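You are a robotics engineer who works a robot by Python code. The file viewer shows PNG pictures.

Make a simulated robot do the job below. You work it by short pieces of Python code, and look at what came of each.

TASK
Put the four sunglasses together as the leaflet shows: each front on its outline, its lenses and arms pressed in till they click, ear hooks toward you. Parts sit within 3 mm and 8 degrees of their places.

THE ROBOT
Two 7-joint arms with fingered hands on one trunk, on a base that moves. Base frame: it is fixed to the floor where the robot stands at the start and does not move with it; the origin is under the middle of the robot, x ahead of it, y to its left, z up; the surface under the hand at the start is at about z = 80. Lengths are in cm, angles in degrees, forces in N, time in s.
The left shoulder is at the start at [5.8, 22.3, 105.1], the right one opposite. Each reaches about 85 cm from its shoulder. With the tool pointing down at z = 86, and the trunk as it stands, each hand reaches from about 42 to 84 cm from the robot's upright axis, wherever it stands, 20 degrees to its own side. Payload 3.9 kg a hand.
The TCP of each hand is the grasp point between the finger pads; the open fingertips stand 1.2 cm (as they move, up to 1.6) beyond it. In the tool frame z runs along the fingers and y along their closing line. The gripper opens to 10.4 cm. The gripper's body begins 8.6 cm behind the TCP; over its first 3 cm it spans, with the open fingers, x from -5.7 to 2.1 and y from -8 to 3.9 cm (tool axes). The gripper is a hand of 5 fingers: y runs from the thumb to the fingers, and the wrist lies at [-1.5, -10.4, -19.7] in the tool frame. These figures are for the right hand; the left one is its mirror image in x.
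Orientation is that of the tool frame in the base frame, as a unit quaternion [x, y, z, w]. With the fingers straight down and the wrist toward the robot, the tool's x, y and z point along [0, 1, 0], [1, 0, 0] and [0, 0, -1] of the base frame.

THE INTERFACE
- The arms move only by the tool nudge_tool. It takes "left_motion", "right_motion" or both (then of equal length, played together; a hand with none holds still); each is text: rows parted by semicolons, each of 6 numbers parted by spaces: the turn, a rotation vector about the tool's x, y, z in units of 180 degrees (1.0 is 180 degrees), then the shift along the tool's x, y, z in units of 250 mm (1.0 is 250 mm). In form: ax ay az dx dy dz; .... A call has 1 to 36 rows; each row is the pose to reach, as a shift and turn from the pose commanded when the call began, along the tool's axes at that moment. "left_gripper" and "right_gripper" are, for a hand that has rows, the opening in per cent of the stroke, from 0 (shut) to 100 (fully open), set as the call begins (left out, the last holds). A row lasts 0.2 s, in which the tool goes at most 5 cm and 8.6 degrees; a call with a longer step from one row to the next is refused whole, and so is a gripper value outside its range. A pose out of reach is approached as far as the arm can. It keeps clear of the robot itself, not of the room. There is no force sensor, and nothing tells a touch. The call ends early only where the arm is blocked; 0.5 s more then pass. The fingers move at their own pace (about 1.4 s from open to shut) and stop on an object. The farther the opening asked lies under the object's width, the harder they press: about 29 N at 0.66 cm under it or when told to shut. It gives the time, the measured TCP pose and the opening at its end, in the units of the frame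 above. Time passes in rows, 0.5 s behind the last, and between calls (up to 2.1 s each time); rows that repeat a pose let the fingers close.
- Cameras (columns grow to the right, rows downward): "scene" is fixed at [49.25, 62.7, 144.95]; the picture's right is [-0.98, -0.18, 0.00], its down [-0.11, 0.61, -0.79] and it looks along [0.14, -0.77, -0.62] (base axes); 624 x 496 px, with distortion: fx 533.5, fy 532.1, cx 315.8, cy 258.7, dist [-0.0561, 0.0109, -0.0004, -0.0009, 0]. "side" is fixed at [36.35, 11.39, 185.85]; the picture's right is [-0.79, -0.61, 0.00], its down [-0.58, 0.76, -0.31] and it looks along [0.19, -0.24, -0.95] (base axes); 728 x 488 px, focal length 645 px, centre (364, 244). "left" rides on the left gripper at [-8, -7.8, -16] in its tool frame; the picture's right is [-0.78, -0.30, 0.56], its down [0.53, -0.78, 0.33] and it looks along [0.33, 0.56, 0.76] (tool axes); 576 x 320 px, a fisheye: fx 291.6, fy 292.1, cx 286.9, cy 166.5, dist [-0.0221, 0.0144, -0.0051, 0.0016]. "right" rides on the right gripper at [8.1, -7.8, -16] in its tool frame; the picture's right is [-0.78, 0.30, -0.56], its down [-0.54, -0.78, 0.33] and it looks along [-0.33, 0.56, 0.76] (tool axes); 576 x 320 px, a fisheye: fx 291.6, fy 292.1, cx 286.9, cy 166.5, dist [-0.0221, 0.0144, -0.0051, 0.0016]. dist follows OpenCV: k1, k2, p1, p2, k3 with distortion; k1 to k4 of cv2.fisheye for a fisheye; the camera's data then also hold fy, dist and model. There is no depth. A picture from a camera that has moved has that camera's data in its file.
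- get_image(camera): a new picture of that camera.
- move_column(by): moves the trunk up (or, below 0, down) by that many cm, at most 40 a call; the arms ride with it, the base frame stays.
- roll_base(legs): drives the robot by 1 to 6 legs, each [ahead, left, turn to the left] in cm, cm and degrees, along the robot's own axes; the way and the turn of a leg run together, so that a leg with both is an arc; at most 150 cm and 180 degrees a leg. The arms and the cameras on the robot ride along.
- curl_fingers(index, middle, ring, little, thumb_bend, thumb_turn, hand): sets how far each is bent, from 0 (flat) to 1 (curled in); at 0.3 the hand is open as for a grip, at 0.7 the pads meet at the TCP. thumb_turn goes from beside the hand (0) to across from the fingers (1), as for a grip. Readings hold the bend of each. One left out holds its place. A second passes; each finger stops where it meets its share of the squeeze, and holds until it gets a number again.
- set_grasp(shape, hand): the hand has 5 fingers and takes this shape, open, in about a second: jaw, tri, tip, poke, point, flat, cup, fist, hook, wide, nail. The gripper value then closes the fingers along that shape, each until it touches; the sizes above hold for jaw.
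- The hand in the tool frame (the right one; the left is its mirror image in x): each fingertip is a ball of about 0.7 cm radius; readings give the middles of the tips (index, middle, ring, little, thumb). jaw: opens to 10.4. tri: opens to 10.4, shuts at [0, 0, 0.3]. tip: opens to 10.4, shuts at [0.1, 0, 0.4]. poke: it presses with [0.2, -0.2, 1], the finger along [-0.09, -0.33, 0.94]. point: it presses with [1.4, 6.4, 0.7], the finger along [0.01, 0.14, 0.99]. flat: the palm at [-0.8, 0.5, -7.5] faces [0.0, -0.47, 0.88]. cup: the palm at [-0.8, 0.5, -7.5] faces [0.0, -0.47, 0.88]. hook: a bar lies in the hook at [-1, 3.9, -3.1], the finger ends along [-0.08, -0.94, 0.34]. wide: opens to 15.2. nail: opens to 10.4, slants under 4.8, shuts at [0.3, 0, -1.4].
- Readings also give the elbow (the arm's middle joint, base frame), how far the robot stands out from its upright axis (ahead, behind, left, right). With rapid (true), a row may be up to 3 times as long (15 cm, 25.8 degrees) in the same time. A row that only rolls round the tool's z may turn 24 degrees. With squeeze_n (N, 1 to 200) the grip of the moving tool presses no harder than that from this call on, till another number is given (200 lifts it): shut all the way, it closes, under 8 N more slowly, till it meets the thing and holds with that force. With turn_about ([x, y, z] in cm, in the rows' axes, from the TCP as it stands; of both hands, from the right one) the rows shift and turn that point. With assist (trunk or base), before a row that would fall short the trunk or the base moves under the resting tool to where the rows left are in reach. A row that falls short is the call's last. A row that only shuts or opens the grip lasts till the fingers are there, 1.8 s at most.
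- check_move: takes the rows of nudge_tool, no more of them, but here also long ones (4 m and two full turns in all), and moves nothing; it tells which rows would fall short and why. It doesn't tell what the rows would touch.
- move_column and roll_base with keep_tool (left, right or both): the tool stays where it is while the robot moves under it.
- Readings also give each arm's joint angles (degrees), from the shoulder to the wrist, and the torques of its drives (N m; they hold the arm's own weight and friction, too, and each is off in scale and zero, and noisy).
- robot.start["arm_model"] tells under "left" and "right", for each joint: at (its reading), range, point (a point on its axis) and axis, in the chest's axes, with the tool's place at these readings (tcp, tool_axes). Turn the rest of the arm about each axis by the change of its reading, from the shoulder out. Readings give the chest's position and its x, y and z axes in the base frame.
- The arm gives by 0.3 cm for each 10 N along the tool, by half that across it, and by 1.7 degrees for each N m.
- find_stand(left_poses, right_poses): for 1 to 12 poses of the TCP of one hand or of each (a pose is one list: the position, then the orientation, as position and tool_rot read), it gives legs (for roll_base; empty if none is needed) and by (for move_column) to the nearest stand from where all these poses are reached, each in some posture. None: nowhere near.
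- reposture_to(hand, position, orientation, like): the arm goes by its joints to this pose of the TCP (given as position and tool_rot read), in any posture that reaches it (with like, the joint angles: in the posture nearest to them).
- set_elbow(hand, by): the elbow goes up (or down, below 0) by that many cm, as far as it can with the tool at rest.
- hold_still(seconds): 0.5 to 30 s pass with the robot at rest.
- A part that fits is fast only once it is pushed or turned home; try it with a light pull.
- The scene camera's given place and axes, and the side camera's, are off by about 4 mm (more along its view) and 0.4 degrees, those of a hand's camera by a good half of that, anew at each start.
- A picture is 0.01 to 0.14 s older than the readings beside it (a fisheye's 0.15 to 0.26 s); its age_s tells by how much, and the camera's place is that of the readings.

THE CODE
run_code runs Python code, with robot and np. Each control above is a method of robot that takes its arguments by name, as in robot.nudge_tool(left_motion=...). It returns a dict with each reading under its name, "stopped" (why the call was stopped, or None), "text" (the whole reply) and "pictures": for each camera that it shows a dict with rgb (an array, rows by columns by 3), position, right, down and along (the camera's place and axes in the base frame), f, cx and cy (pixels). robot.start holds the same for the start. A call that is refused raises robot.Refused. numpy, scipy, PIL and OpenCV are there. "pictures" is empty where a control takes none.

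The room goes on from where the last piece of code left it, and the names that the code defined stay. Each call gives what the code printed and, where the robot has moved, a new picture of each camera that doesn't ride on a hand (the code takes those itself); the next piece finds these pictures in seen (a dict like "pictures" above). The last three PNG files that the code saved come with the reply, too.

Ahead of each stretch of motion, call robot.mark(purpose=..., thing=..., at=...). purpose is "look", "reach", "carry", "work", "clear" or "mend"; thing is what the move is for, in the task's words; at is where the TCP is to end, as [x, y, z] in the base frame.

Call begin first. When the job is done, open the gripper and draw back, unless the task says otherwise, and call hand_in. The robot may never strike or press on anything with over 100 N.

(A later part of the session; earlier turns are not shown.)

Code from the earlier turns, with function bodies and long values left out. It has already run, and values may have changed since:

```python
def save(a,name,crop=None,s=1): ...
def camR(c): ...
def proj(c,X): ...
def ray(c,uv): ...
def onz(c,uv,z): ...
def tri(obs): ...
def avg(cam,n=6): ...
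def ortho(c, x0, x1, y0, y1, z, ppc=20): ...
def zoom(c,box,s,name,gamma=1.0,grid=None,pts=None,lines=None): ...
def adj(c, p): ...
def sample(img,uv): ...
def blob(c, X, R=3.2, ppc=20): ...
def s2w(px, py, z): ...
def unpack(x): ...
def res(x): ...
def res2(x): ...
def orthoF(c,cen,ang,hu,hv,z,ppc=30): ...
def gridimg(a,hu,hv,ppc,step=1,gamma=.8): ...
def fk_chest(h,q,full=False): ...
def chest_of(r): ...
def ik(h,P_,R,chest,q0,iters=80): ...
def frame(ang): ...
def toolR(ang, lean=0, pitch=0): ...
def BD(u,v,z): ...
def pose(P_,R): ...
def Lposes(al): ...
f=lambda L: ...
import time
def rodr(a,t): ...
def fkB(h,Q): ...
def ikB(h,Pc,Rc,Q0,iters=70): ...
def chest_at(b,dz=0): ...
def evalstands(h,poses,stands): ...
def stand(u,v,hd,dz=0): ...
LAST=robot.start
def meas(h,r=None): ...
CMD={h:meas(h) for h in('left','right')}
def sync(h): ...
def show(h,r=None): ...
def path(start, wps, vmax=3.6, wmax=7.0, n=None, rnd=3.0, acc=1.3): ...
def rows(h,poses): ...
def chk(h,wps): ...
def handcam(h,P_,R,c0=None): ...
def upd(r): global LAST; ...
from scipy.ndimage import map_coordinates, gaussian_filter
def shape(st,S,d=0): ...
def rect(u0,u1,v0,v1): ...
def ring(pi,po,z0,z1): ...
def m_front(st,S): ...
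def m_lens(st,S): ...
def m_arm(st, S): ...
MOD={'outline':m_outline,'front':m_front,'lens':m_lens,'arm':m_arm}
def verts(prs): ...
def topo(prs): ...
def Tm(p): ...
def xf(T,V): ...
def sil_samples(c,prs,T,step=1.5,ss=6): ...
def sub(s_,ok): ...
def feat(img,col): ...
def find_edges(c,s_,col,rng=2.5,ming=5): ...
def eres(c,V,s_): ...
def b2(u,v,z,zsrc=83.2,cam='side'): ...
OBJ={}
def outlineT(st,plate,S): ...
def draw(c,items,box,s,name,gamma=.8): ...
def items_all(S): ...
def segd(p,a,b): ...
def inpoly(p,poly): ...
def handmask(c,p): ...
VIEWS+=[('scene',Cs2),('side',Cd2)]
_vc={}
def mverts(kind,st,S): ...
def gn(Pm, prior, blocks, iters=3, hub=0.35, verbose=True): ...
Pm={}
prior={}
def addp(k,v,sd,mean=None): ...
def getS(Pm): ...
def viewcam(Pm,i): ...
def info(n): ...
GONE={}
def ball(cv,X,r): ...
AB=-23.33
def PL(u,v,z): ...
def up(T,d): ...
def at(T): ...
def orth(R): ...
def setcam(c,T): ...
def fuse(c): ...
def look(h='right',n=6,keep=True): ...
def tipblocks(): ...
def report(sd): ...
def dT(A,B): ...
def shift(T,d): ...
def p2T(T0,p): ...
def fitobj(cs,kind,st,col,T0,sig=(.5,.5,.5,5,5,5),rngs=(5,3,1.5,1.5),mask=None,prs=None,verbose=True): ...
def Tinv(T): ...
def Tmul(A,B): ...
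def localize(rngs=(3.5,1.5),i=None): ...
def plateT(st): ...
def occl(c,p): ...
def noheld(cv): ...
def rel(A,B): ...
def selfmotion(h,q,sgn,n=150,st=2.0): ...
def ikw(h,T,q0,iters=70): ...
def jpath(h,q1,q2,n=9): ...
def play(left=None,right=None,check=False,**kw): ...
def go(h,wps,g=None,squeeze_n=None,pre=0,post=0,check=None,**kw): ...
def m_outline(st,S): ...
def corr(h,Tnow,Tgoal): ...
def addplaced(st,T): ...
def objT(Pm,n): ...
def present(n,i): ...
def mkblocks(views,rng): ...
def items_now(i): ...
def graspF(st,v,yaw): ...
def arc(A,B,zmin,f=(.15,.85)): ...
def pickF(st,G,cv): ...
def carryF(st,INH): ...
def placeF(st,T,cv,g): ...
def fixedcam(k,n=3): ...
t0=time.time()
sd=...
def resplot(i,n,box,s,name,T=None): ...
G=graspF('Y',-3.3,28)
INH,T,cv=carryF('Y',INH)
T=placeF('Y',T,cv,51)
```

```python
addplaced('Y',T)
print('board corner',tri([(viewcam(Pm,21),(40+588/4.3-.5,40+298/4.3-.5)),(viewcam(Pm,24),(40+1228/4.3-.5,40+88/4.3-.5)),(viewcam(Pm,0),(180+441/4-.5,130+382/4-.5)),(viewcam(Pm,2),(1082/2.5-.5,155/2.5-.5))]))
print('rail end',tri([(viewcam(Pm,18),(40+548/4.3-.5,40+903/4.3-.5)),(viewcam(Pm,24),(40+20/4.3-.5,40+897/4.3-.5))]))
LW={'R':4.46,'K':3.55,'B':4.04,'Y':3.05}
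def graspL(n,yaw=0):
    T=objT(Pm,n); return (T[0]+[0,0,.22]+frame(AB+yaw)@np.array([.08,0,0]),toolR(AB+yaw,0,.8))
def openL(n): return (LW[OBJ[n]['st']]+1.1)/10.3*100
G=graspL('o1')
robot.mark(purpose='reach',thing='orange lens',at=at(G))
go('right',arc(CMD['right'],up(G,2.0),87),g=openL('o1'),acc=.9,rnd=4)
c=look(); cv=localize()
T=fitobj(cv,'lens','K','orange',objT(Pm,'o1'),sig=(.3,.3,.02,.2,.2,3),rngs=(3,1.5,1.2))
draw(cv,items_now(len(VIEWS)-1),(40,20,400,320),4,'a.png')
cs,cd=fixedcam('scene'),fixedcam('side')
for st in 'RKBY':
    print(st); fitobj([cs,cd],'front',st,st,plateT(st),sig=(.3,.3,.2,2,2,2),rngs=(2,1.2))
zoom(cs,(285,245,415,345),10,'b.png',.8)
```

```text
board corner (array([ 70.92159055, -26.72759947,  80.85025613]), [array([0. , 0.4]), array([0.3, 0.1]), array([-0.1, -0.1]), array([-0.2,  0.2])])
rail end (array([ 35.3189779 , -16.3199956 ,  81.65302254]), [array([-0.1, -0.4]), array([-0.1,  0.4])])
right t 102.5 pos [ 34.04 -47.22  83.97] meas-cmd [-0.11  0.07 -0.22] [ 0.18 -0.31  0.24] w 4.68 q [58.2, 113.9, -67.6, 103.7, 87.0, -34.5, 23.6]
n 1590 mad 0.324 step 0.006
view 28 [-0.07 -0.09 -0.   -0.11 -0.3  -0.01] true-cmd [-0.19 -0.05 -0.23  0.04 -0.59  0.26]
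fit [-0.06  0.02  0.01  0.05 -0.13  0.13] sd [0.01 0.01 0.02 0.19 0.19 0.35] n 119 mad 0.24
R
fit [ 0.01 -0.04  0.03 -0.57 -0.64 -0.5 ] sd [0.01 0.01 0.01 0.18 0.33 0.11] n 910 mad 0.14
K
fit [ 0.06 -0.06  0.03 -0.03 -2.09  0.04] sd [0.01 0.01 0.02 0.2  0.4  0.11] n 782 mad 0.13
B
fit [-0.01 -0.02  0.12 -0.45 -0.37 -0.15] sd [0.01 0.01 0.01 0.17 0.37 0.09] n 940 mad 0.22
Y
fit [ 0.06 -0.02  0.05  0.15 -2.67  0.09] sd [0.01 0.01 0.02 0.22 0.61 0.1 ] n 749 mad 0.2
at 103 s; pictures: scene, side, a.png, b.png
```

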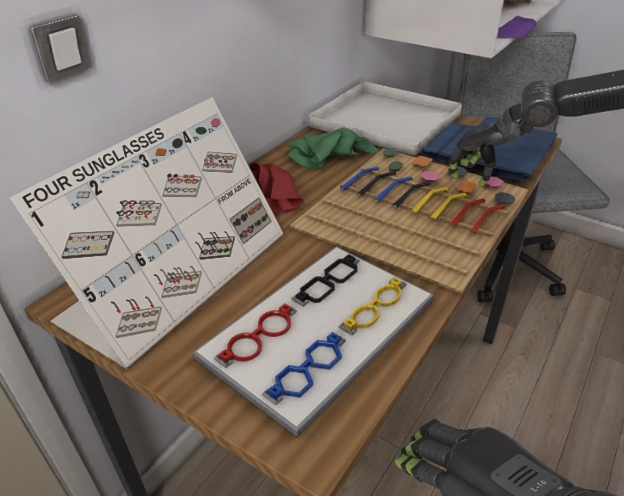

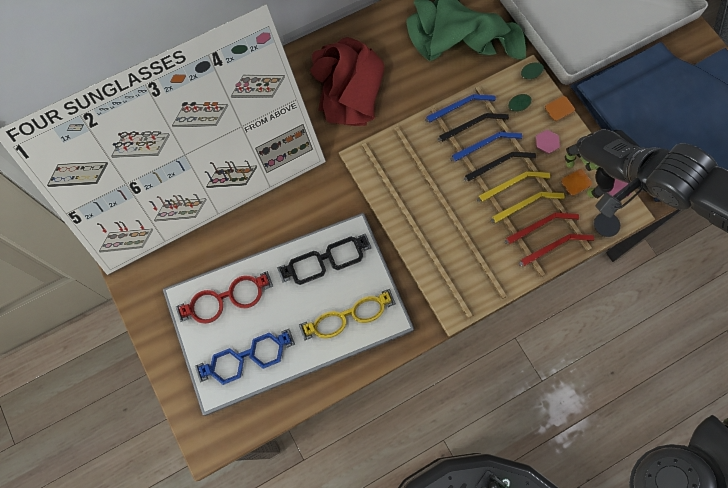

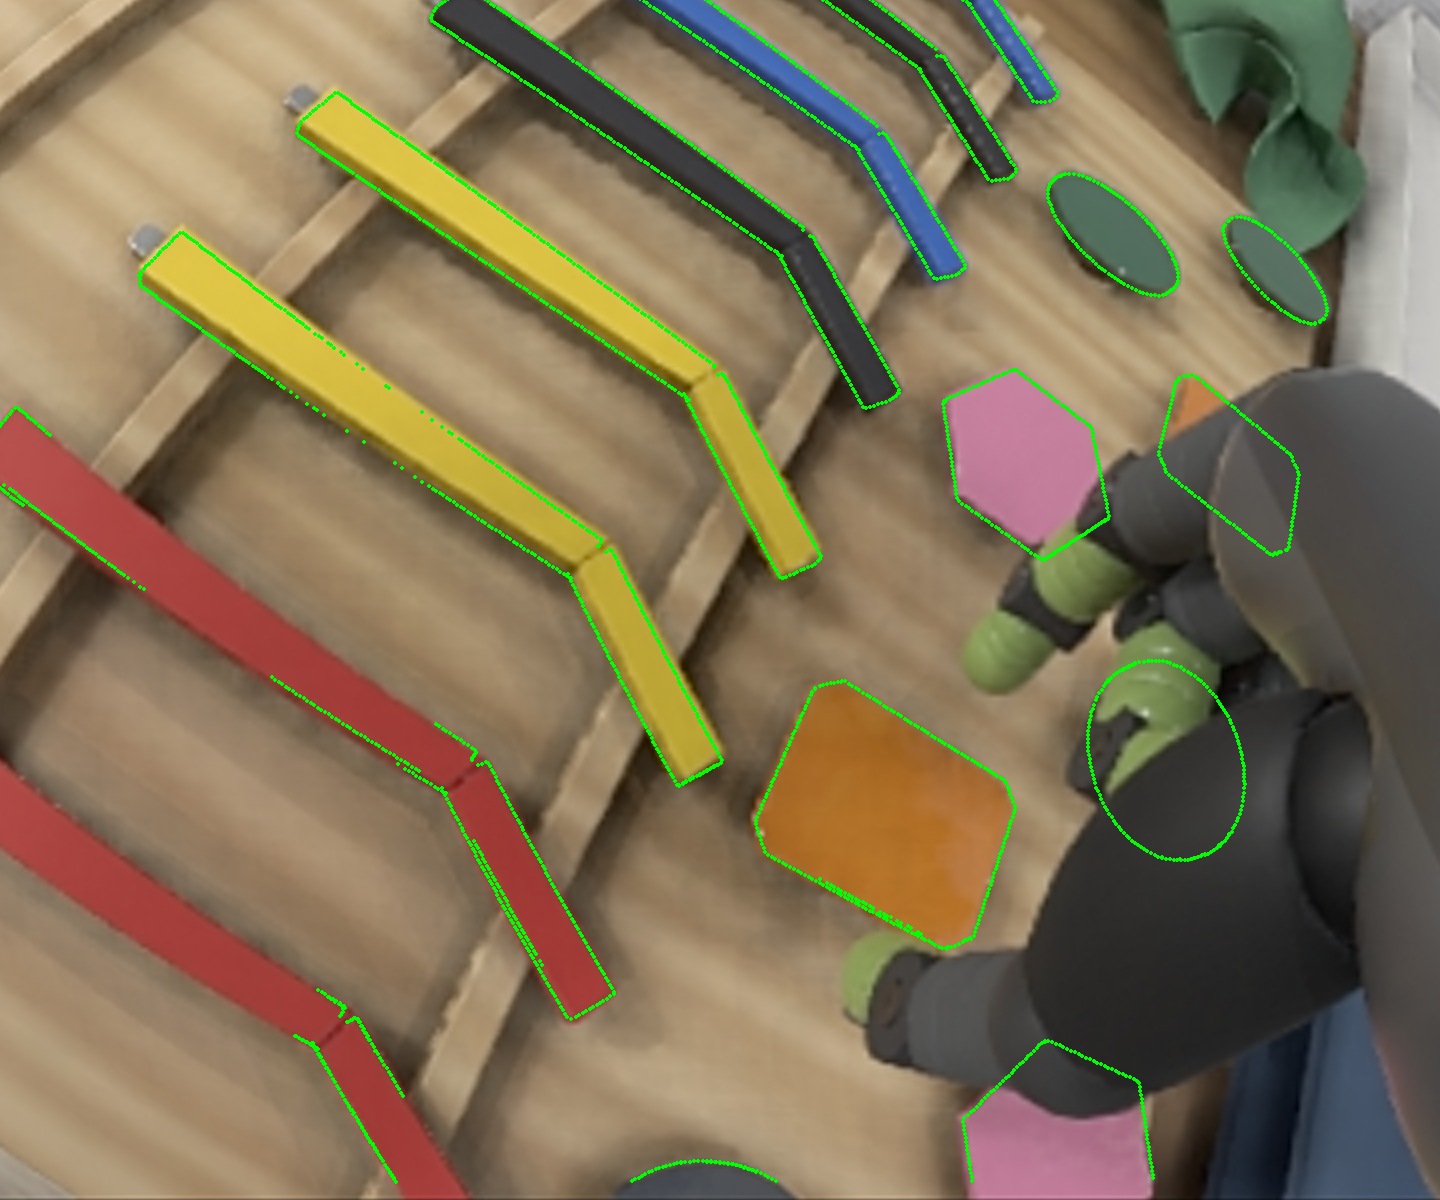

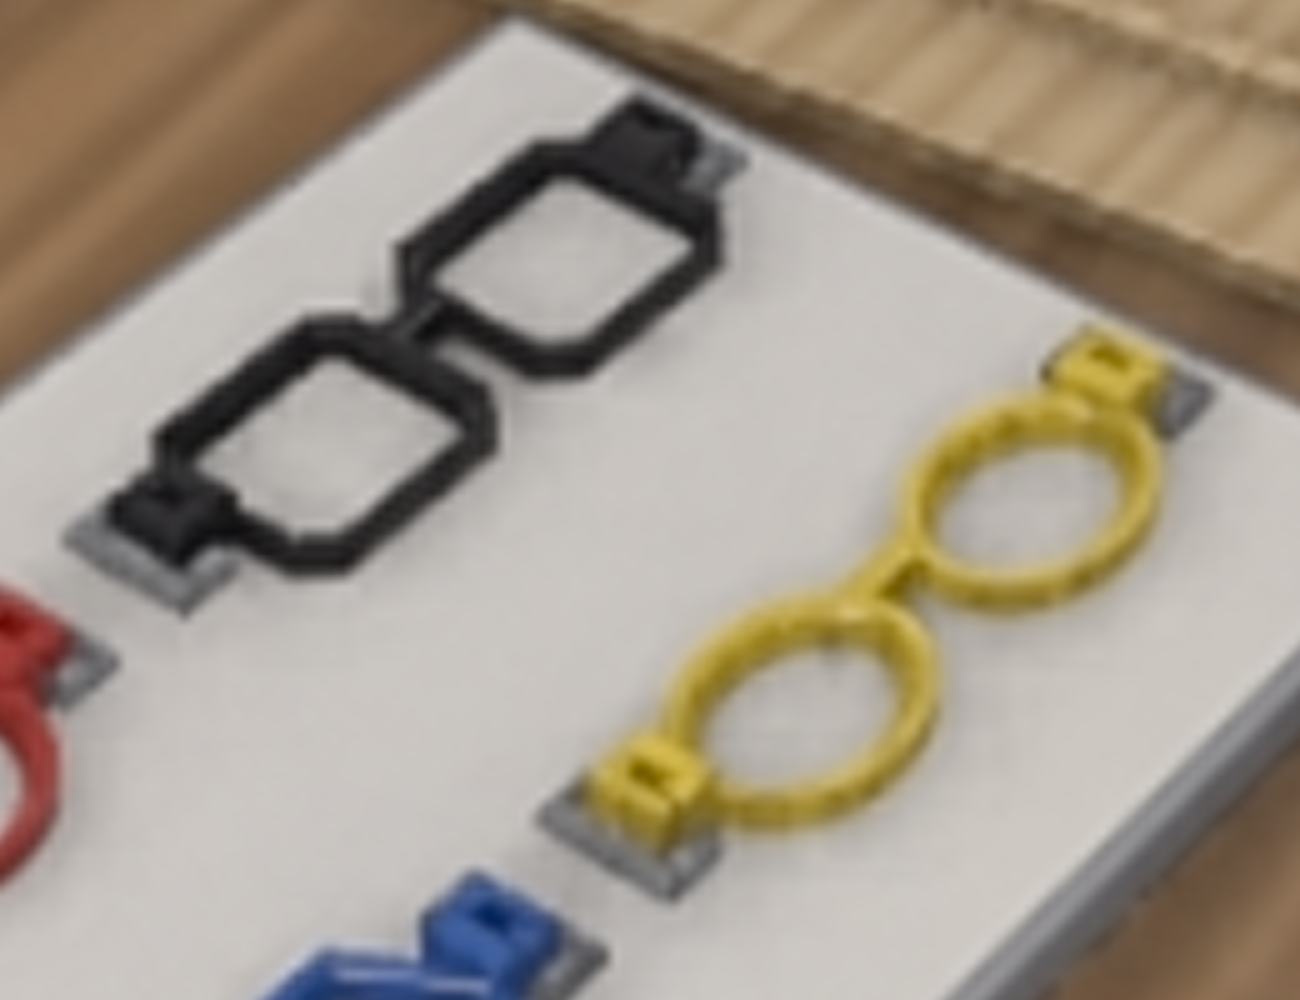

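```python
def m_arm(st,S):
    L,w0,w1=S['aL'],S['aw0'],S['aw1']; a=np.radians(S['aa']); d=np.array([-np.sin(a),-np.cos(a)]); n=np.array([np.cos(a),-np.sin(a)]); k=np.array([S['ak'],-L]); out=[]
    f=lambda t,s_: np.array([t*S['ak']+s_*(w0+(w1-w0)*t),-L*t])
    for t0,t1 in zip(np.linspace(0,1,9)[:-1],np.linspace(0,1,9)[1:]): out.append((np.array([f(t0,1),f(t0,-1),f(t1,-1),f(t1,1)]),-S['at'],0))
    for t0,t1 in((-.02,1/3),(1/3,2/3),(2/3,1)):
        a0,a1=k+d*S['ah']*t0,k+d*S['ah']*t1; w=n*S['aw2']; out.append((np.array([a0+w,a0-w,a1-w,a1+w]),-S['at'],0))
    return out
MOD['arm']=m_arm; _vc.clear(); prior['at']=(.45,.1)
_mk=mkblocks
def mkblocks(views,rng):
    return [(d,f,w*(.5 if any(isinstance(k,tuple) and k[0]=='bias' and k[2]=='Y' for k in d) else 1)) for d,f,w in _mk(views,rng)]
def globalfit(rngs=(2,1.5),rep=True):
    for rng in rngs: sd=gn(Pm,prior,mkblocks(range(len(VIEWS)),rng)+tipblocks(),iters=2,hub=.5)
    if rep: report(sd)
    return sd
sd=globalfit((2.5,1.5,1.5))
for n in OBJ: print(n,np.round([Pm[(n,0)],Pm[(n,1)],Pm[(n,3)]],2))
cv=viewcam(Pm,28)
T=fitobj(cv,'lens','K','orange',objT(Pm,'o1'),sig=(.3,.3,.02,.2,.2,3),rngs=(3,1.5,1.2))
draw(cv,items_now(28),(40,20,400,320),4,'a.png')
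```

```text
n 45464 mad 0.168 step 0.06
n 45258 mad 0.163 step 0.077
n 45611 mad 0.163 step 0.16
scene [-0.28 -0.04  0.41 -0.47  0.12  0.32] [0.06 0.08 0.09 0.02 0.03 0.03]
side [-0.38 -0.25  0.27  0.    0.38 -0.03] [0.09 0.09 0.11 0.04 0.04 0.03]
left [ 0.09  0.33 -0.19  0.18 -0.06  0.06] [0.07 0.06 0.08 0.05 0.05 0.05]
right [ 0.16  0.04  0.19 -0.05  0.1  -0.17] [0.05 0.04 0.08 0.03 0.03 0.03]
{'Rr': 2.237, 'Yu': 1.528, 'Yv': 2.282, 'Ba': 2.024, 'Ku': 1.784, 'Kv': 2.292, 'Kc': 0.401, 'dl': 3.347, 'oi': 0.033, 'oo': 0.451, 'eu': 0.591, 'fi': 0.121, 'fo': 0.438, 'fh': 0.602, 'li': -0.183, 'lh': 0.046, 'ew': 0.77, 'e0': 5.908, 'e1': 7.347, 'eh': 0.942, 'bu': 0.91, 'bw': 0.251, 'b0': 0.002, 'b1': 0.476, 'lt': 0.186, 'aL': 9.511, 'aw0': 0.567, 'aw1': 0.369, 'aw2': 0.402, 'aa': 33.025, 'ah': 4.018, 'at': 0.353, 'ak': 0.003, 'px': 5.193, 'py': 8.792}
{'zfront': (81.88, 0.09), 'zlens': (82.02, 0.09), 'zarm': (82.3, 0.09)} [ 59.9    0.92  81.9  -30.43]
2 left [-0.04  0.07 -0.07  0.04  0.05  0.02] true-cmd 
3 right [ 0.01 -0.02 -0.03  0.04  0.06  0.07] true-cmd 
6 left [-0.   -0.03  0.02 -0.03 -0.04 -0.05] true-cmd 
7 right [-0.02  0.02  0.04  0.03  0.12  0.04] true-cmd 
8 right [ 0.04  0.02 -0.03 -0.04  0.06  0.06] true-cmd [-0.01  0.   -0.19 -0.13  0.    0.1 ]
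9 left [ 0.04 -0.    0.04 -0.02  0.    0.02] true-cmd [ 0.18 -0.08  0.11 -0.01  0.14 -0.14]
12 right [-0.01 -0.04  0.14  0.09 -0.11 -0.02] true-cmd [-0.21  0.11  0.07 -0.05  0.11 -0.08]
13 right [ 0.08  0.07 -0.01  0.05 -0.17  0.03] true-cmd [-0.27  0.   -0.1  -0.05  0.1  -0.07]
14 right [ 0.02  0.04  0.12 -0.02 -0.03  0.  ] true-cmd [-2.89 -6.18  0.86 -0.26 -0.06  1.69]
15 right [-0.09  0.06  0.06 -0.03 -0.04 -0.05] true-cmd [ 0.07  0.05 -0.09 -0.06 -0.03  0.11]
16 right [ 0.01 -0.02  0.03 -0.07 -0.01  0.05] true-cmd [ 0.06 -0.08  0.16 -0.17 -0.02  0.18]
17 right [ 0.03  0.08 -0.12  0.02  0.05  0.04] true-cmd [-0.03  0.03 -0.11 -0.24  0.15  0.21]
18 right [-0.01  0.04  0.05  0.03 -0.14 -0.  ] true-cmd [ 0.12 -0.1  -0.03  0.22 -0.03  0.07]
19 right [-0.07 -0.01  0.05 -0.03  0.17 -0.03] true-cmd [ 0.09 -0.01 -0.01  0.07  0.36  0.26]
20 right [-0.12 -0.05 -0.22  0.04 -0.02  0.01] true-cmd [-0.09 -0.03 -0.33 -0.17  0.21  0.12]
21 right [-0.02  0.    0.05  0.01 -0.02 -0.06] true-cmd [-0.04  0.04  0.03 -0.19  0.13  0.16]
22 right [-0.    0.12 -0.07  0.05  0.06  0.  ] true-cmd [-0.06 -0.04 -0.08 -0.26  0.24  0.32]
23 right [-0.   -0.07  0.01 -0.05  0.08 -0.09] true-cmd [-0.07  0.04  0.07 -0.24  0.33 -0.18]
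24 right [ 0.02 -0.02  0.02  0.02  0.04 -0.  ] true-cmd [ 0.04 -0.08  0.16 -0.02  0.07  0.05]
25 left [-0.07 -0.01 -0.   -0.01 -0.02 -0.02] true-cmd [ 0.07 -0.19  0.16 -0.03  0.11 -0.14]
26 right [ 0.08  0.06  0.02 -0.02  0.01  0.06] true-cmd [-0.05 -0.05 -0.1  -0.01 -0.06  0.25]
27 right [ 0.11 -0.05 -0.14 -0.01  0.03 -0.04] true-cmd [-0.05 -0.01 -0.17 -0.17 -0.12  0.09]
28 right [-0.04 -0.08  0.05 -0.07 -0.12 -0.04] true-cmd [-0.16 -0.03 -0.18  0.07 -0.41  0.23]
fB [ 62.84 -31.88 -23.47]
fR [ 54.59 -28.33 -23.41]
fY [ 46.38 -24.77 -23.23]
fK [ 38.08 -21.19 -23.41]
g1 [ 50.58 -54.36 -22.68]
g2 [ 52.44 -61.32 -21.83]
p1 [ 42.35 -50.82 -23.28]
p2 [ 27.68 -50.68 -23.16]
o1 [ 34.08 -47.26 -23.03]
o2 [ 44.25 -57.62 -22.19]
k1 [ 25.82 -43.67 -23.  ]
k2 [ 35.93 -54.21 -22.21]
a0 [ 61.8  -41.31 -23.45]
a1 [ 57.72 -39.56 -23.36]
a2 [ 53.72 -37.82 -23.27]
a3 [ 49.67 -36.07 -23.32]
a4 [ 45.61 -34.35 -23.34]
a5 [ 41.57 -32.63 -23.48]
a6 [ 37.59 -30.85 -23.44]
a7 [ 33.54 -29.14 -23.52]
FR [ 68.83   5.83 -30.69]
FK [ 59.96  -9.38 -30.44]
FB [ 59.89  11.07 -30.43]
FY [ 51.06  -4.09 -30.39]
fit [-0.02  0.    0.01  0.05 -0.11 -0.16] sd [0.01 0.01 0.02 0.19 0.19 0.34] n 126 mad 0.25
at 103 s; pictures: a.png
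```

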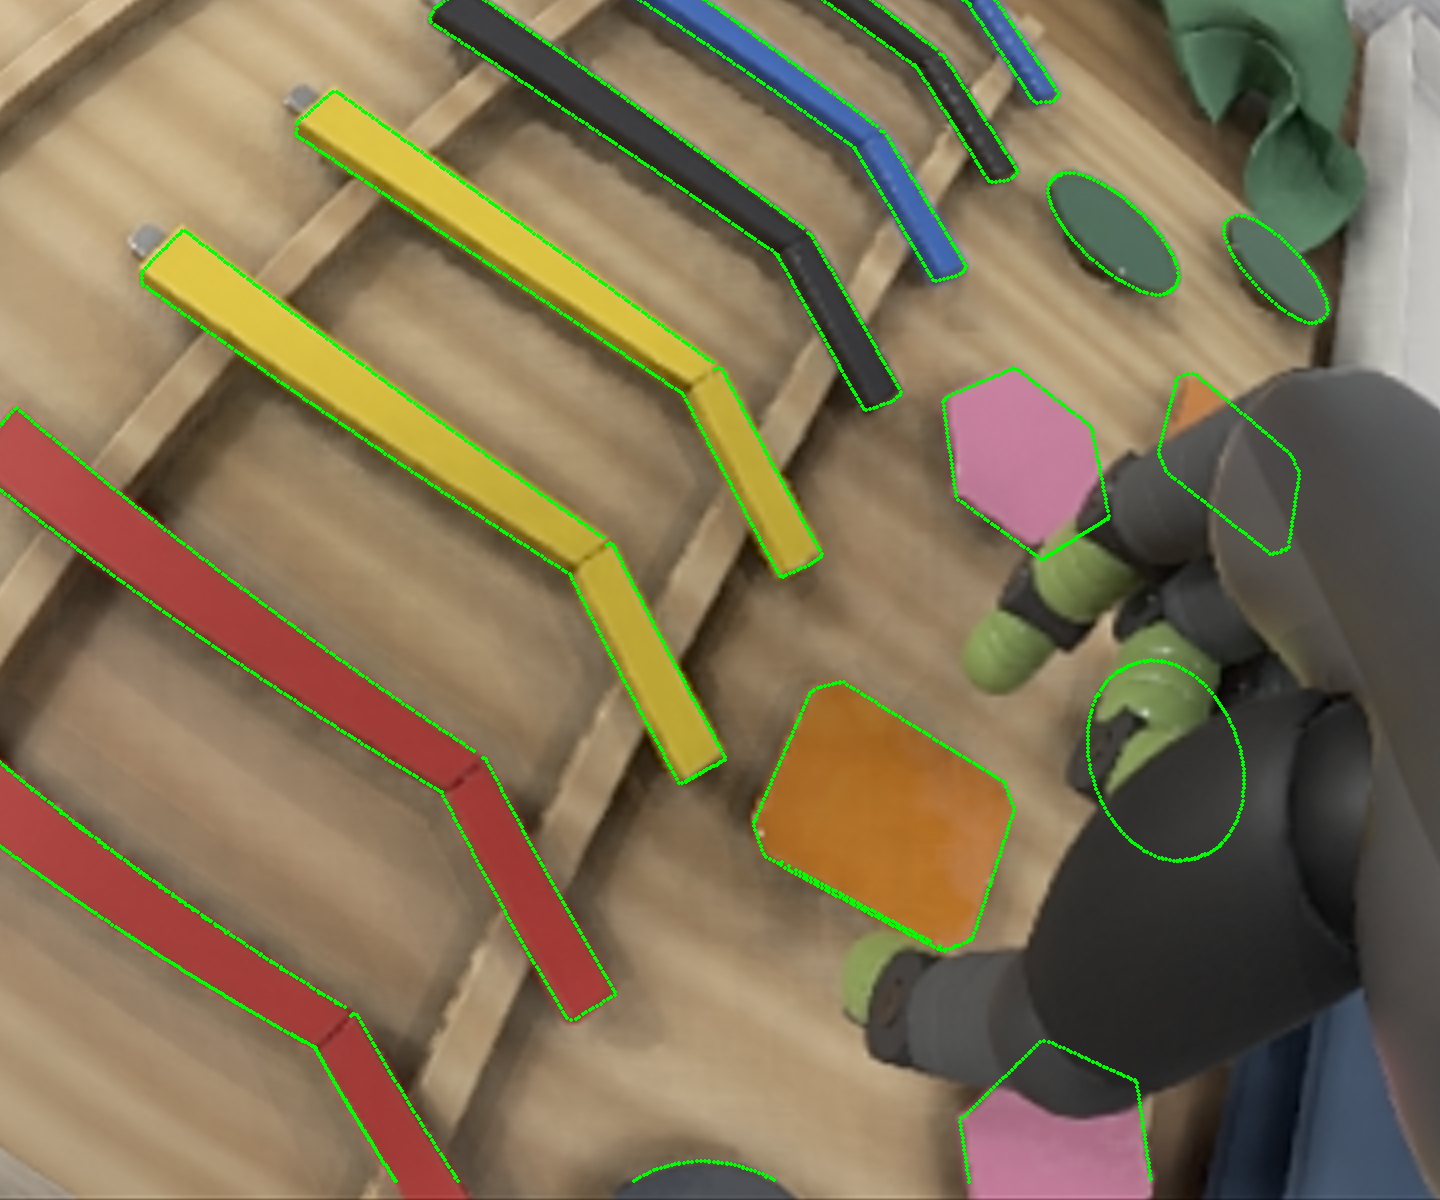

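```python
AB=-23.38; AP=Pm[('plate',3)]
G=graspL('o1'); G1=corr('right',cv['pose'],G)
go('right',[up(G1,.8),G1],vmax=.8,acc=.4,rnd=.3)
c=look(); cv=localize(); print('off grasp',rel(cv['pose'],G))
T=objT(Pm,'o1'); tp=xf(cv['pose'],cv['tips']); print('tips in lens frame',np.round((tp[[0,4]]-T[0])@T[1],2).tolist())
zoom(cv,(200,140,360,290),8,'a.png',.8,pts=np.r_[ball(cv,tp[0],.7),ball(cv,tp[4],.7)])
```

```text
right t 103.9 pos [ 34.2  -47.28  82.31] meas-cmd [-0.12 -0.03 -0.11] [ 0.23 -0.06 -0.06] w 4.68 q [57.0, 112.5, -68.8, 103.4, 84.0, -33.0, 26.6]
n 2143 mad 0.271 step 0.002
view 29 [ 0.12 -0.06  0.1  -0.07 -0.18  0.03] true-cmd [-0.04 -0.05 -0.03  0.09 -0.33  0.02]
off grasp [ 0.03  0.12 -0.15  0.08 -0.02  0.2 ]
tips in lens frame [[3.32, -0.03, 0.0], [-2.97, 0.06, 0.05]]
at 104 s; pictures: scene, side, a.png
```

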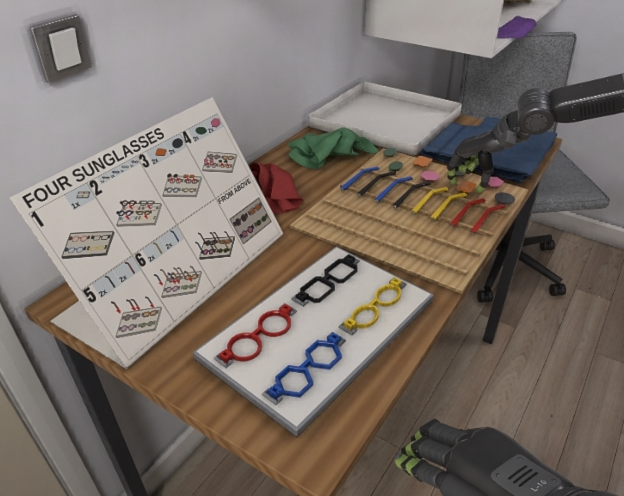

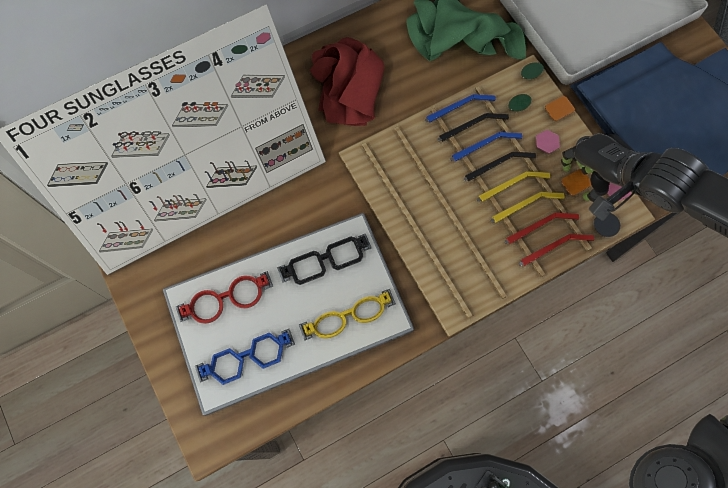

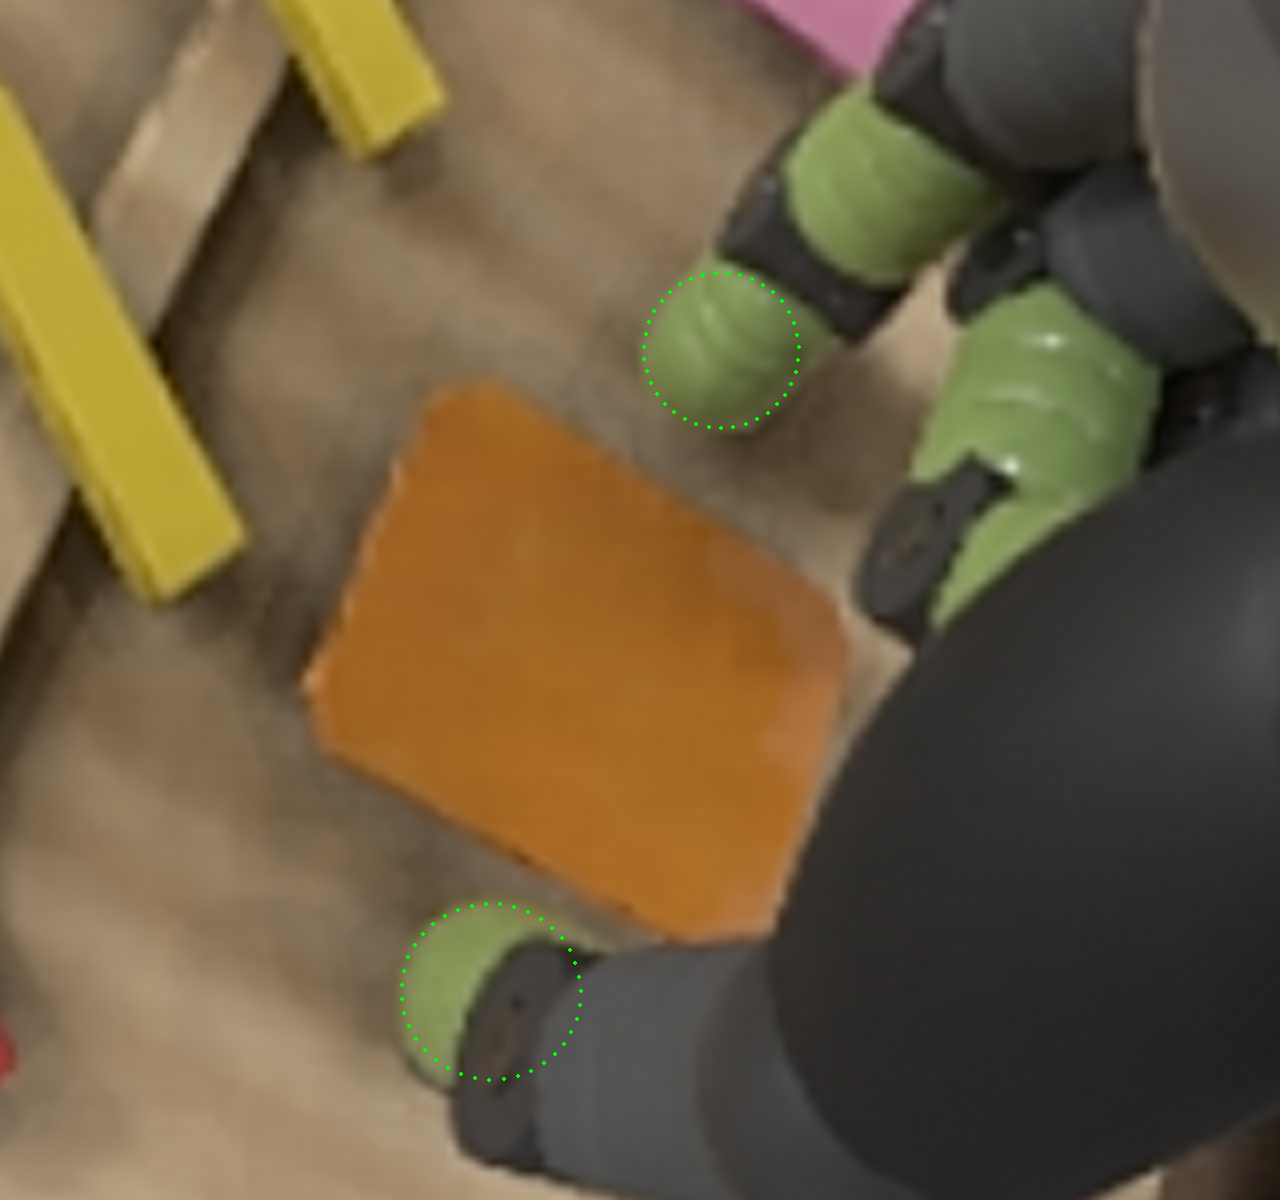

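```python
G2=shift(CMD['right'],frame(AB)@np.array([-.12,0,-.1]))
play(right=[G2]*4,rg=0,squeeze_n=8); show('right'); print(LAST['right_fingertips']); GONE['o1']=len(VIEWS)
INH=Tmul(Tinv(G),objT(Pm,'o1'))
def lensT(st,side,z=0): 
    T=objT(Pm,'F'+st); return (xf(T,np.array([0,side*Pm['dl'],z])),T[1])
robot.mark(purpose='carry',thing='orange lens',at=at(lensT('K',-1,1.6)))
go('right',[up(G2,3.0)],vmax=1.0,acc=.5)
c=look(); c['held']=[(m_lens('K',getS(Pm)),INH)]; cv=localize()
T=fitobj(noheld(cv),'lens','K','orange',Tmul(cv['pose'],INH),sig=(.3,.3,.15,5,3,5),rngs=(4,2,1.2)); INH=Tmul(Tinv(cv['pose']),T)
tp=xf(cv['pose'],cv['tips']); print('tips in lens frame',np.round((tp[[0,4]]-T[0])@T[1],2).tolist())
draw(cv,[(m_lens('K',getS(Pm)),T)],(200,140,360,290),8,'a.png')
```

```text
right t 105.1 pos [ 34.09 -47.26  82.34] meas-cmd [-0.12 -0.05  0.02] [ 0.07 -0.03 -0.06] w 3.13 q [57.0, 112.6, -69.0, 103.5, 83.7, -32.8, 26.8]
[[0.1, 2.07, 0.39], [-0.74, -0.3, -5.06], [-2.53, -0.78, -5.75], [-3.56, -0.77, -6.51], [0.01, -2.48, 0.24]]
right t 106.7 pos [ 34.22 -47.2   85.36] meas-cmd [0.01 0.01 0.04] [ 0.04 -0.19 -0.06] w 3.06 q [57.8, 114.2, -64.9, 103.7, 87.7, -37.3, 23.8]
n 2127 mad 0.215 step 0.002
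view 30 [-0.06  0.09 -0.06  0.04 -0.17  0.02] true-cmd [-0.02  0.04 -0.03  0.04 -0.37 -0.  ]
fit [-0.09 -0.07  0.01 -0.01 -0.71 -0.43] sd [0.06 0.04 0.13 1.21 1.15 0.62] n 77 mad 0.19
tips in lens frame [[2.22, 0.12, -0.18], [-2.3, 0.08, -0.04]]
at 107 s; pictures: scene, side, a.png
```

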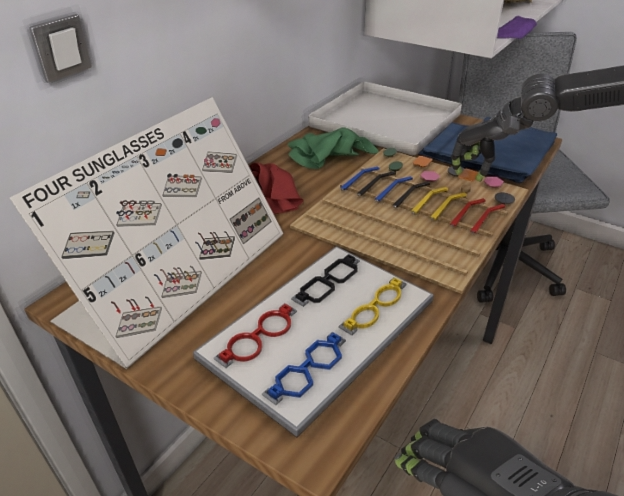

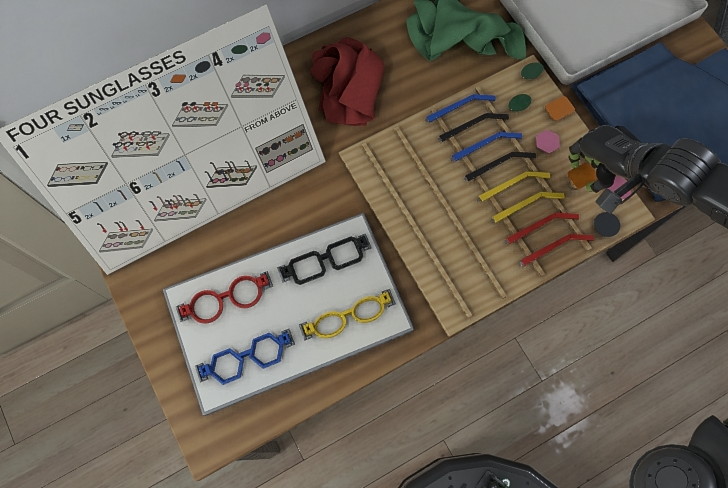

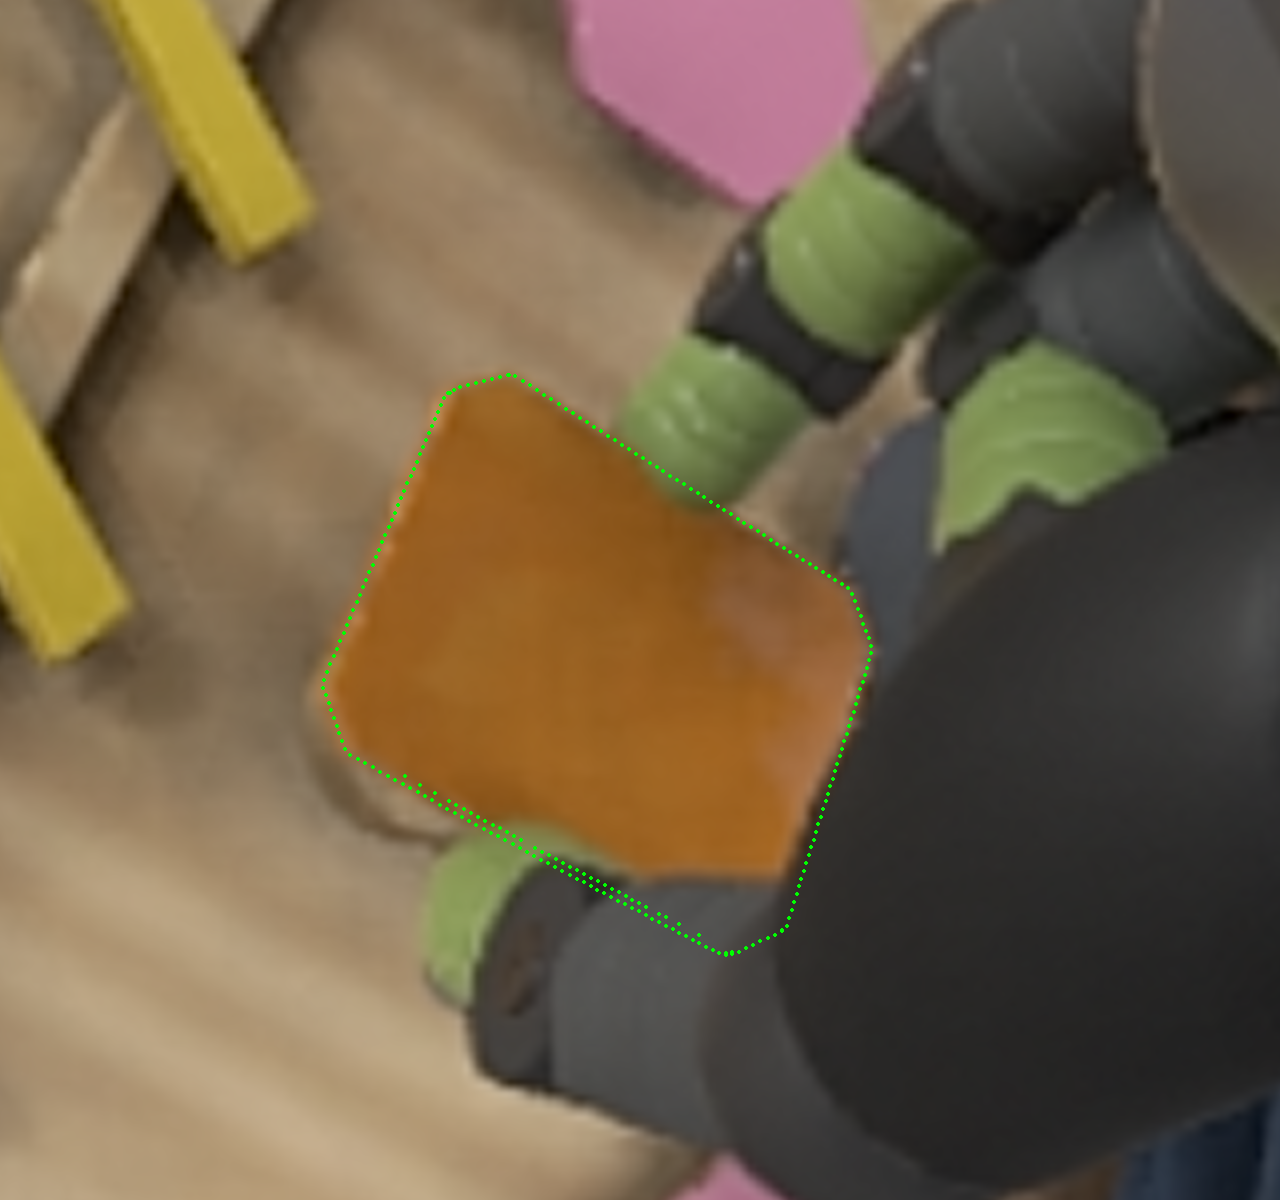

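```python
def handmask(c,p):
    h=c['name']; q=p.copy(); tp=proj(c,xf(c['pose'],c['tips']))
    if h=='left': q[:,0]=574-q[:,0]; tp[:,0]=574-tp[:,0]
    m=inpoly(q,[(338,140),(348,112),(382,106),(440,146),(510,212),(580,220),(580,325),(378,325),(370,270),(330,230),(312,205),(313,172)])
    if c['tips'][1][2]>-5.2: m|=inpoly(q,[(302,222),(305,195),(325,170),(340,220)])
    d,t=segd(q,tp[0],tp[0]*.4+np.array([352,125])*.6); m|=d<12.5+t*8
    d,t=segd(q,tp[0]*.4+np.array([352,125])*.6,(352,136)); m|=d<22
    d,t=segd(q,tp[4]+[0,2],tp[4]+[8,8]); m|=d<15
    d,t=segd(q,tp[4]+[12,9],(305,270)); m|=d<19
    d,t=segd(q,(322,258),(355,230)); m|=d<30+t*6
    if c['tips'][1][2]>-2:
        for k in(1,2,3): d,t=segd(q,tp[k],(360,150)); m|=d<20
    return m
RH=.6
def carryL(n,side,INH,lift=0,yaw=0):
    st,col=OBJ[n]['st'],OBJ[n]['col']
    goal=lambda z:(lensT(st,side,z)[0],lensT(st,side)[1]@frame(yaw))
    TG=Tmul(goal(RH+.95+1.2),Tinv(INH))
    S_=up(CMD['right'],lift)
    go('right',([S_] if lift else [])+arc(S_,TG,86.0,(.15,.85)),acc=.7,rnd=3,check=True)
    return viewL(n,side,INH,yaw)
def viewL(n,side,INH,yaw=0):
    st,col=OBJ[n]['st'],OBJ[n]['col']
    c=look(); c['held']=[(m_lens(st,getS(Pm)),INH)]; c['lensed']=LENSED; cv=localize()
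    T=fitobj(noheld(cv),'lens',st,col,Tmul(cv['pose'],INH),sig=(.15,.07,.07,4,2,4 if st!='R' else .01),rngs=(3,1.5,1.2)); INH=Tmul(Tinv(cv['pose']),T)
    tp=xf(cv['pose'],cv['tips']); print('lens in rim frame',rel(T,lensT(st,side)),'tips in lens frame',np.round((tp[[0,4]]-T[0])@T[1],2).tolist())
    draw(cv,[(m_lens(st,getS(Pm)),T),(m_front(st,getS(Pm)),objT(Pm,'F'+st))],(160,110,360,300),7,'a.png',.7)
    return INH,T,cv
LENSED=[]
INH,T,cv=carryL('o1',-1,INH)
```

```text
right t 111.2 pos [ 58.35 -12.25  84.88] meas-cmd [-0.11  0.04  0.02] [-0.26 -0.09  0.2 ] w 3.06 q [73.9, 41.5, -53.8, 97.4, 35.8, -98.2, 67.5]
n 1129 mad 0.226 step 0.005
view 31 [ 0.09  0.   -0.07  0.05 -0.12 -0.03] true-cmd [-0.07 -0.03 -0.06 -0.27 -0.23  0.2 ]
fit [ 0.04 -0.03 -0.04  1.36 -0.12  0.49] sd [0.03 0.02 0.05 0.49 0.66 0.31] n 104 mad 0.23
lens in rim frame [-0.   -0.1   2.65  1.24 -0.45  0.69] tips in lens frame [[2.18, 0.13, -0.14], [-2.34, 0.13, 0.01]]
at 111 s; pictures: scene, side, a.png
```

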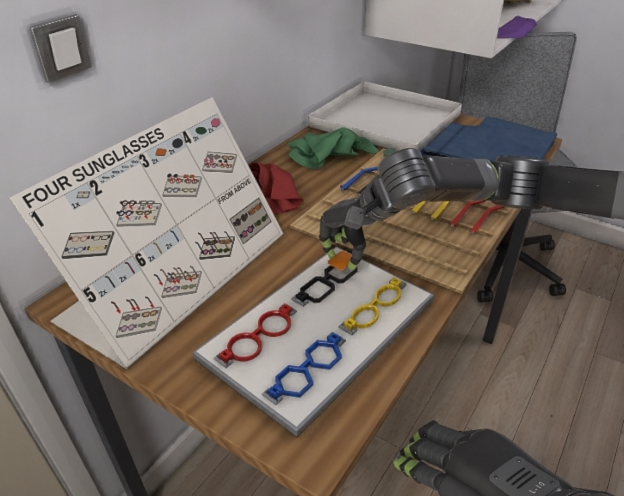

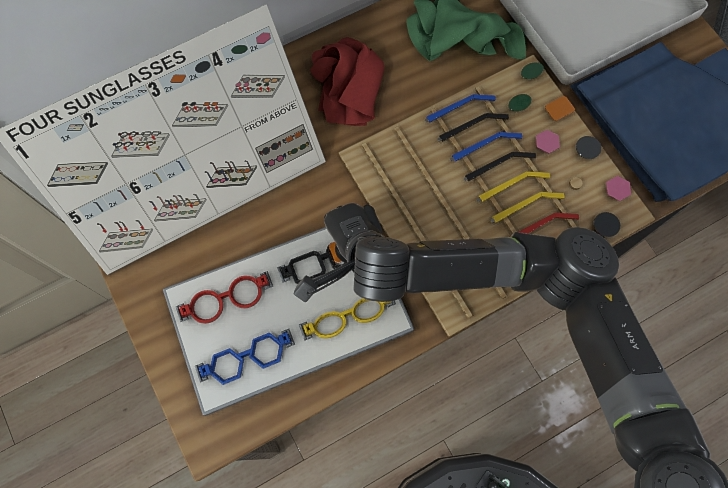

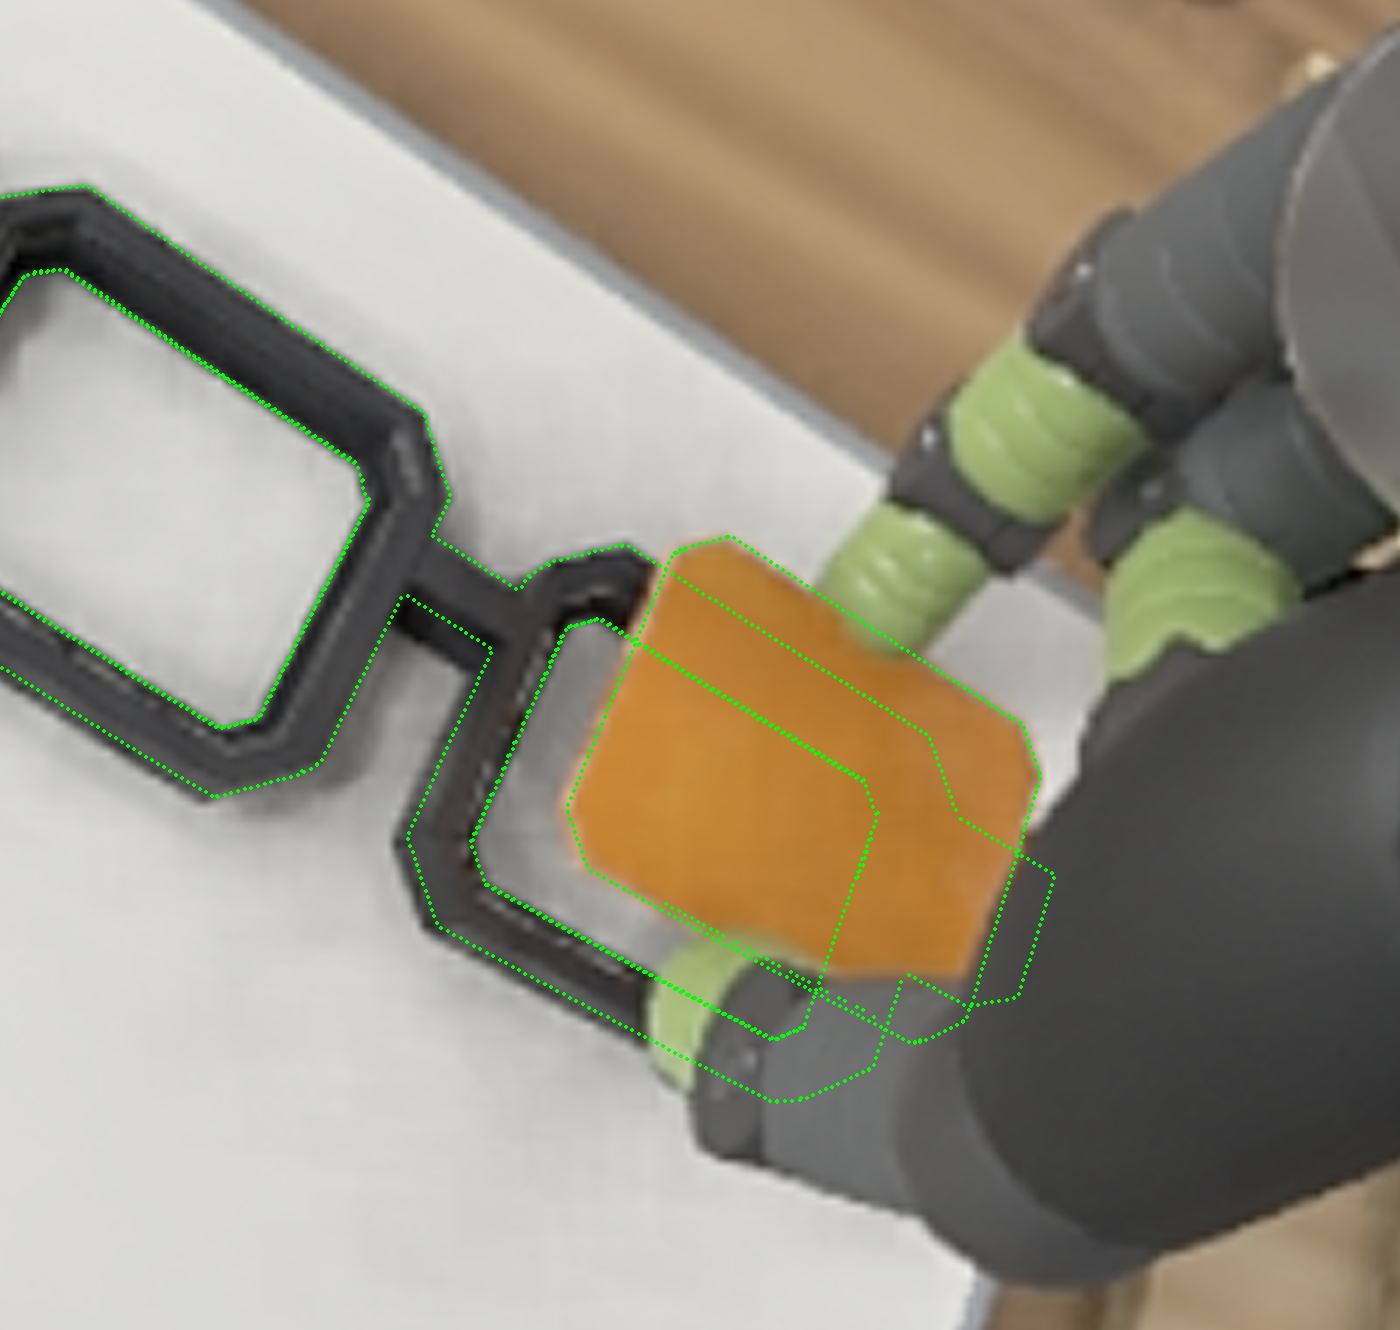

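```python
from scipy.ndimage import gaussian_filter1d
_fe0=find_edges
def find_edges2(c,s_,col,rng=2.5,ming=5):
    # coarse by colour, fine by the outermost strong brightness edge near it
    s1=_fe0(c,s_,col,rng,ming)
    if len(s1['p'])==0: return s1
    ds=np.arange(-3,3.01,.25); q=s1['e'][:,None]+ds[None,:,None]*s1['n'][:,None]
    Y=np.asarray(c['rgb'],np.float32)@np.array([.299,.587,.114],np.float32)
    pr=map_coordinates(Y,[q[...,1],q[...,0]],order=3,mode='nearest')
    g=gaussian_filter1d(pr,1.6,axis=1,order=1,mode='nearest')*4
    con=pr[:,ds>=2].mean(1)-pr[:,ds<=-2].mean(1); g=g*np.sign(con)[:,None]
    i=np.where(abs(ds)<=1.3,g,-1e9).argmax(1); r_=np.arange(len(i)); y0,y1,y2=g[r_,i-1],g[r_,i],g[r_,i+1]
    ok=(y1>=y0)&(y1>=y2)&(abs(con)>22)&(y1>10)
    d=ds[i]+.125*(y0-y2)/np.minimum(y0-2*y1+y2,-1e-6)
    s1['e']=s1['e']+np.where(ok,d,0)[:,None]*s1['n']
    return s1
for fe in(_fe0,find_edges2):
    find_edges=fe
    for i in(29,30,31):
        cv_=viewcam(Pm,i); T0=Tmul(cv_['pose'],Tmul(Tinv(viewcam(Pm,29)['pose']),objT(Pm,'o1')))
        if i>29: T0=(T0[0]+T0[1]@np.array([.0,0,.1]),T0[1])
        fitobj(noheld(cv_),'lens','K','orange',T0,sig=(.3,.3,.02,1,1,4),rngs=(3,1.5,1.2))
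find_edges=_fe0
zoom(viewcam(Pm,31),(225,175,320,260),14,'a.png',1)
```

```text
fit [-0.03  0.    0.    1.08 -1.46  0.14] sd [0.01 0.01 0.02 0.4  0.43 0.29] n 160 mad 0.22
fit [ 0.06 -0.05 -0.    1.1  -1.03  0.26] sd [0.01 0.01 0.02 0.41 0.52 0.32] n 108 mad 0.24
fit [ 0.08 -0.08 -0.    0.84 -0.38 -0.14] sd [0.01 0.01 0.02 0.41 0.52 0.31] n 104 mad 0.19
fit [-0.02  0.03  0.    0.01 -1.1  -0.8 ] sd [0.01 0.01 0.02 0.41 0.43 0.31] n 159 mad 0.2
fit [ 0.05 -0.08  0.   -0.38 -1.38 -0.92] sd [0.01 0.01 0.02 0.5  0.54 0.36] n 95 mad 0.26
fit [ 0.08 -0.09 -0.    0.59 -0.47 -0.28] sd [0.01 0.01 0.02 0.42 0.52 0.31] n 102 mad 0.24
at 111 s; pictures: a.png
```

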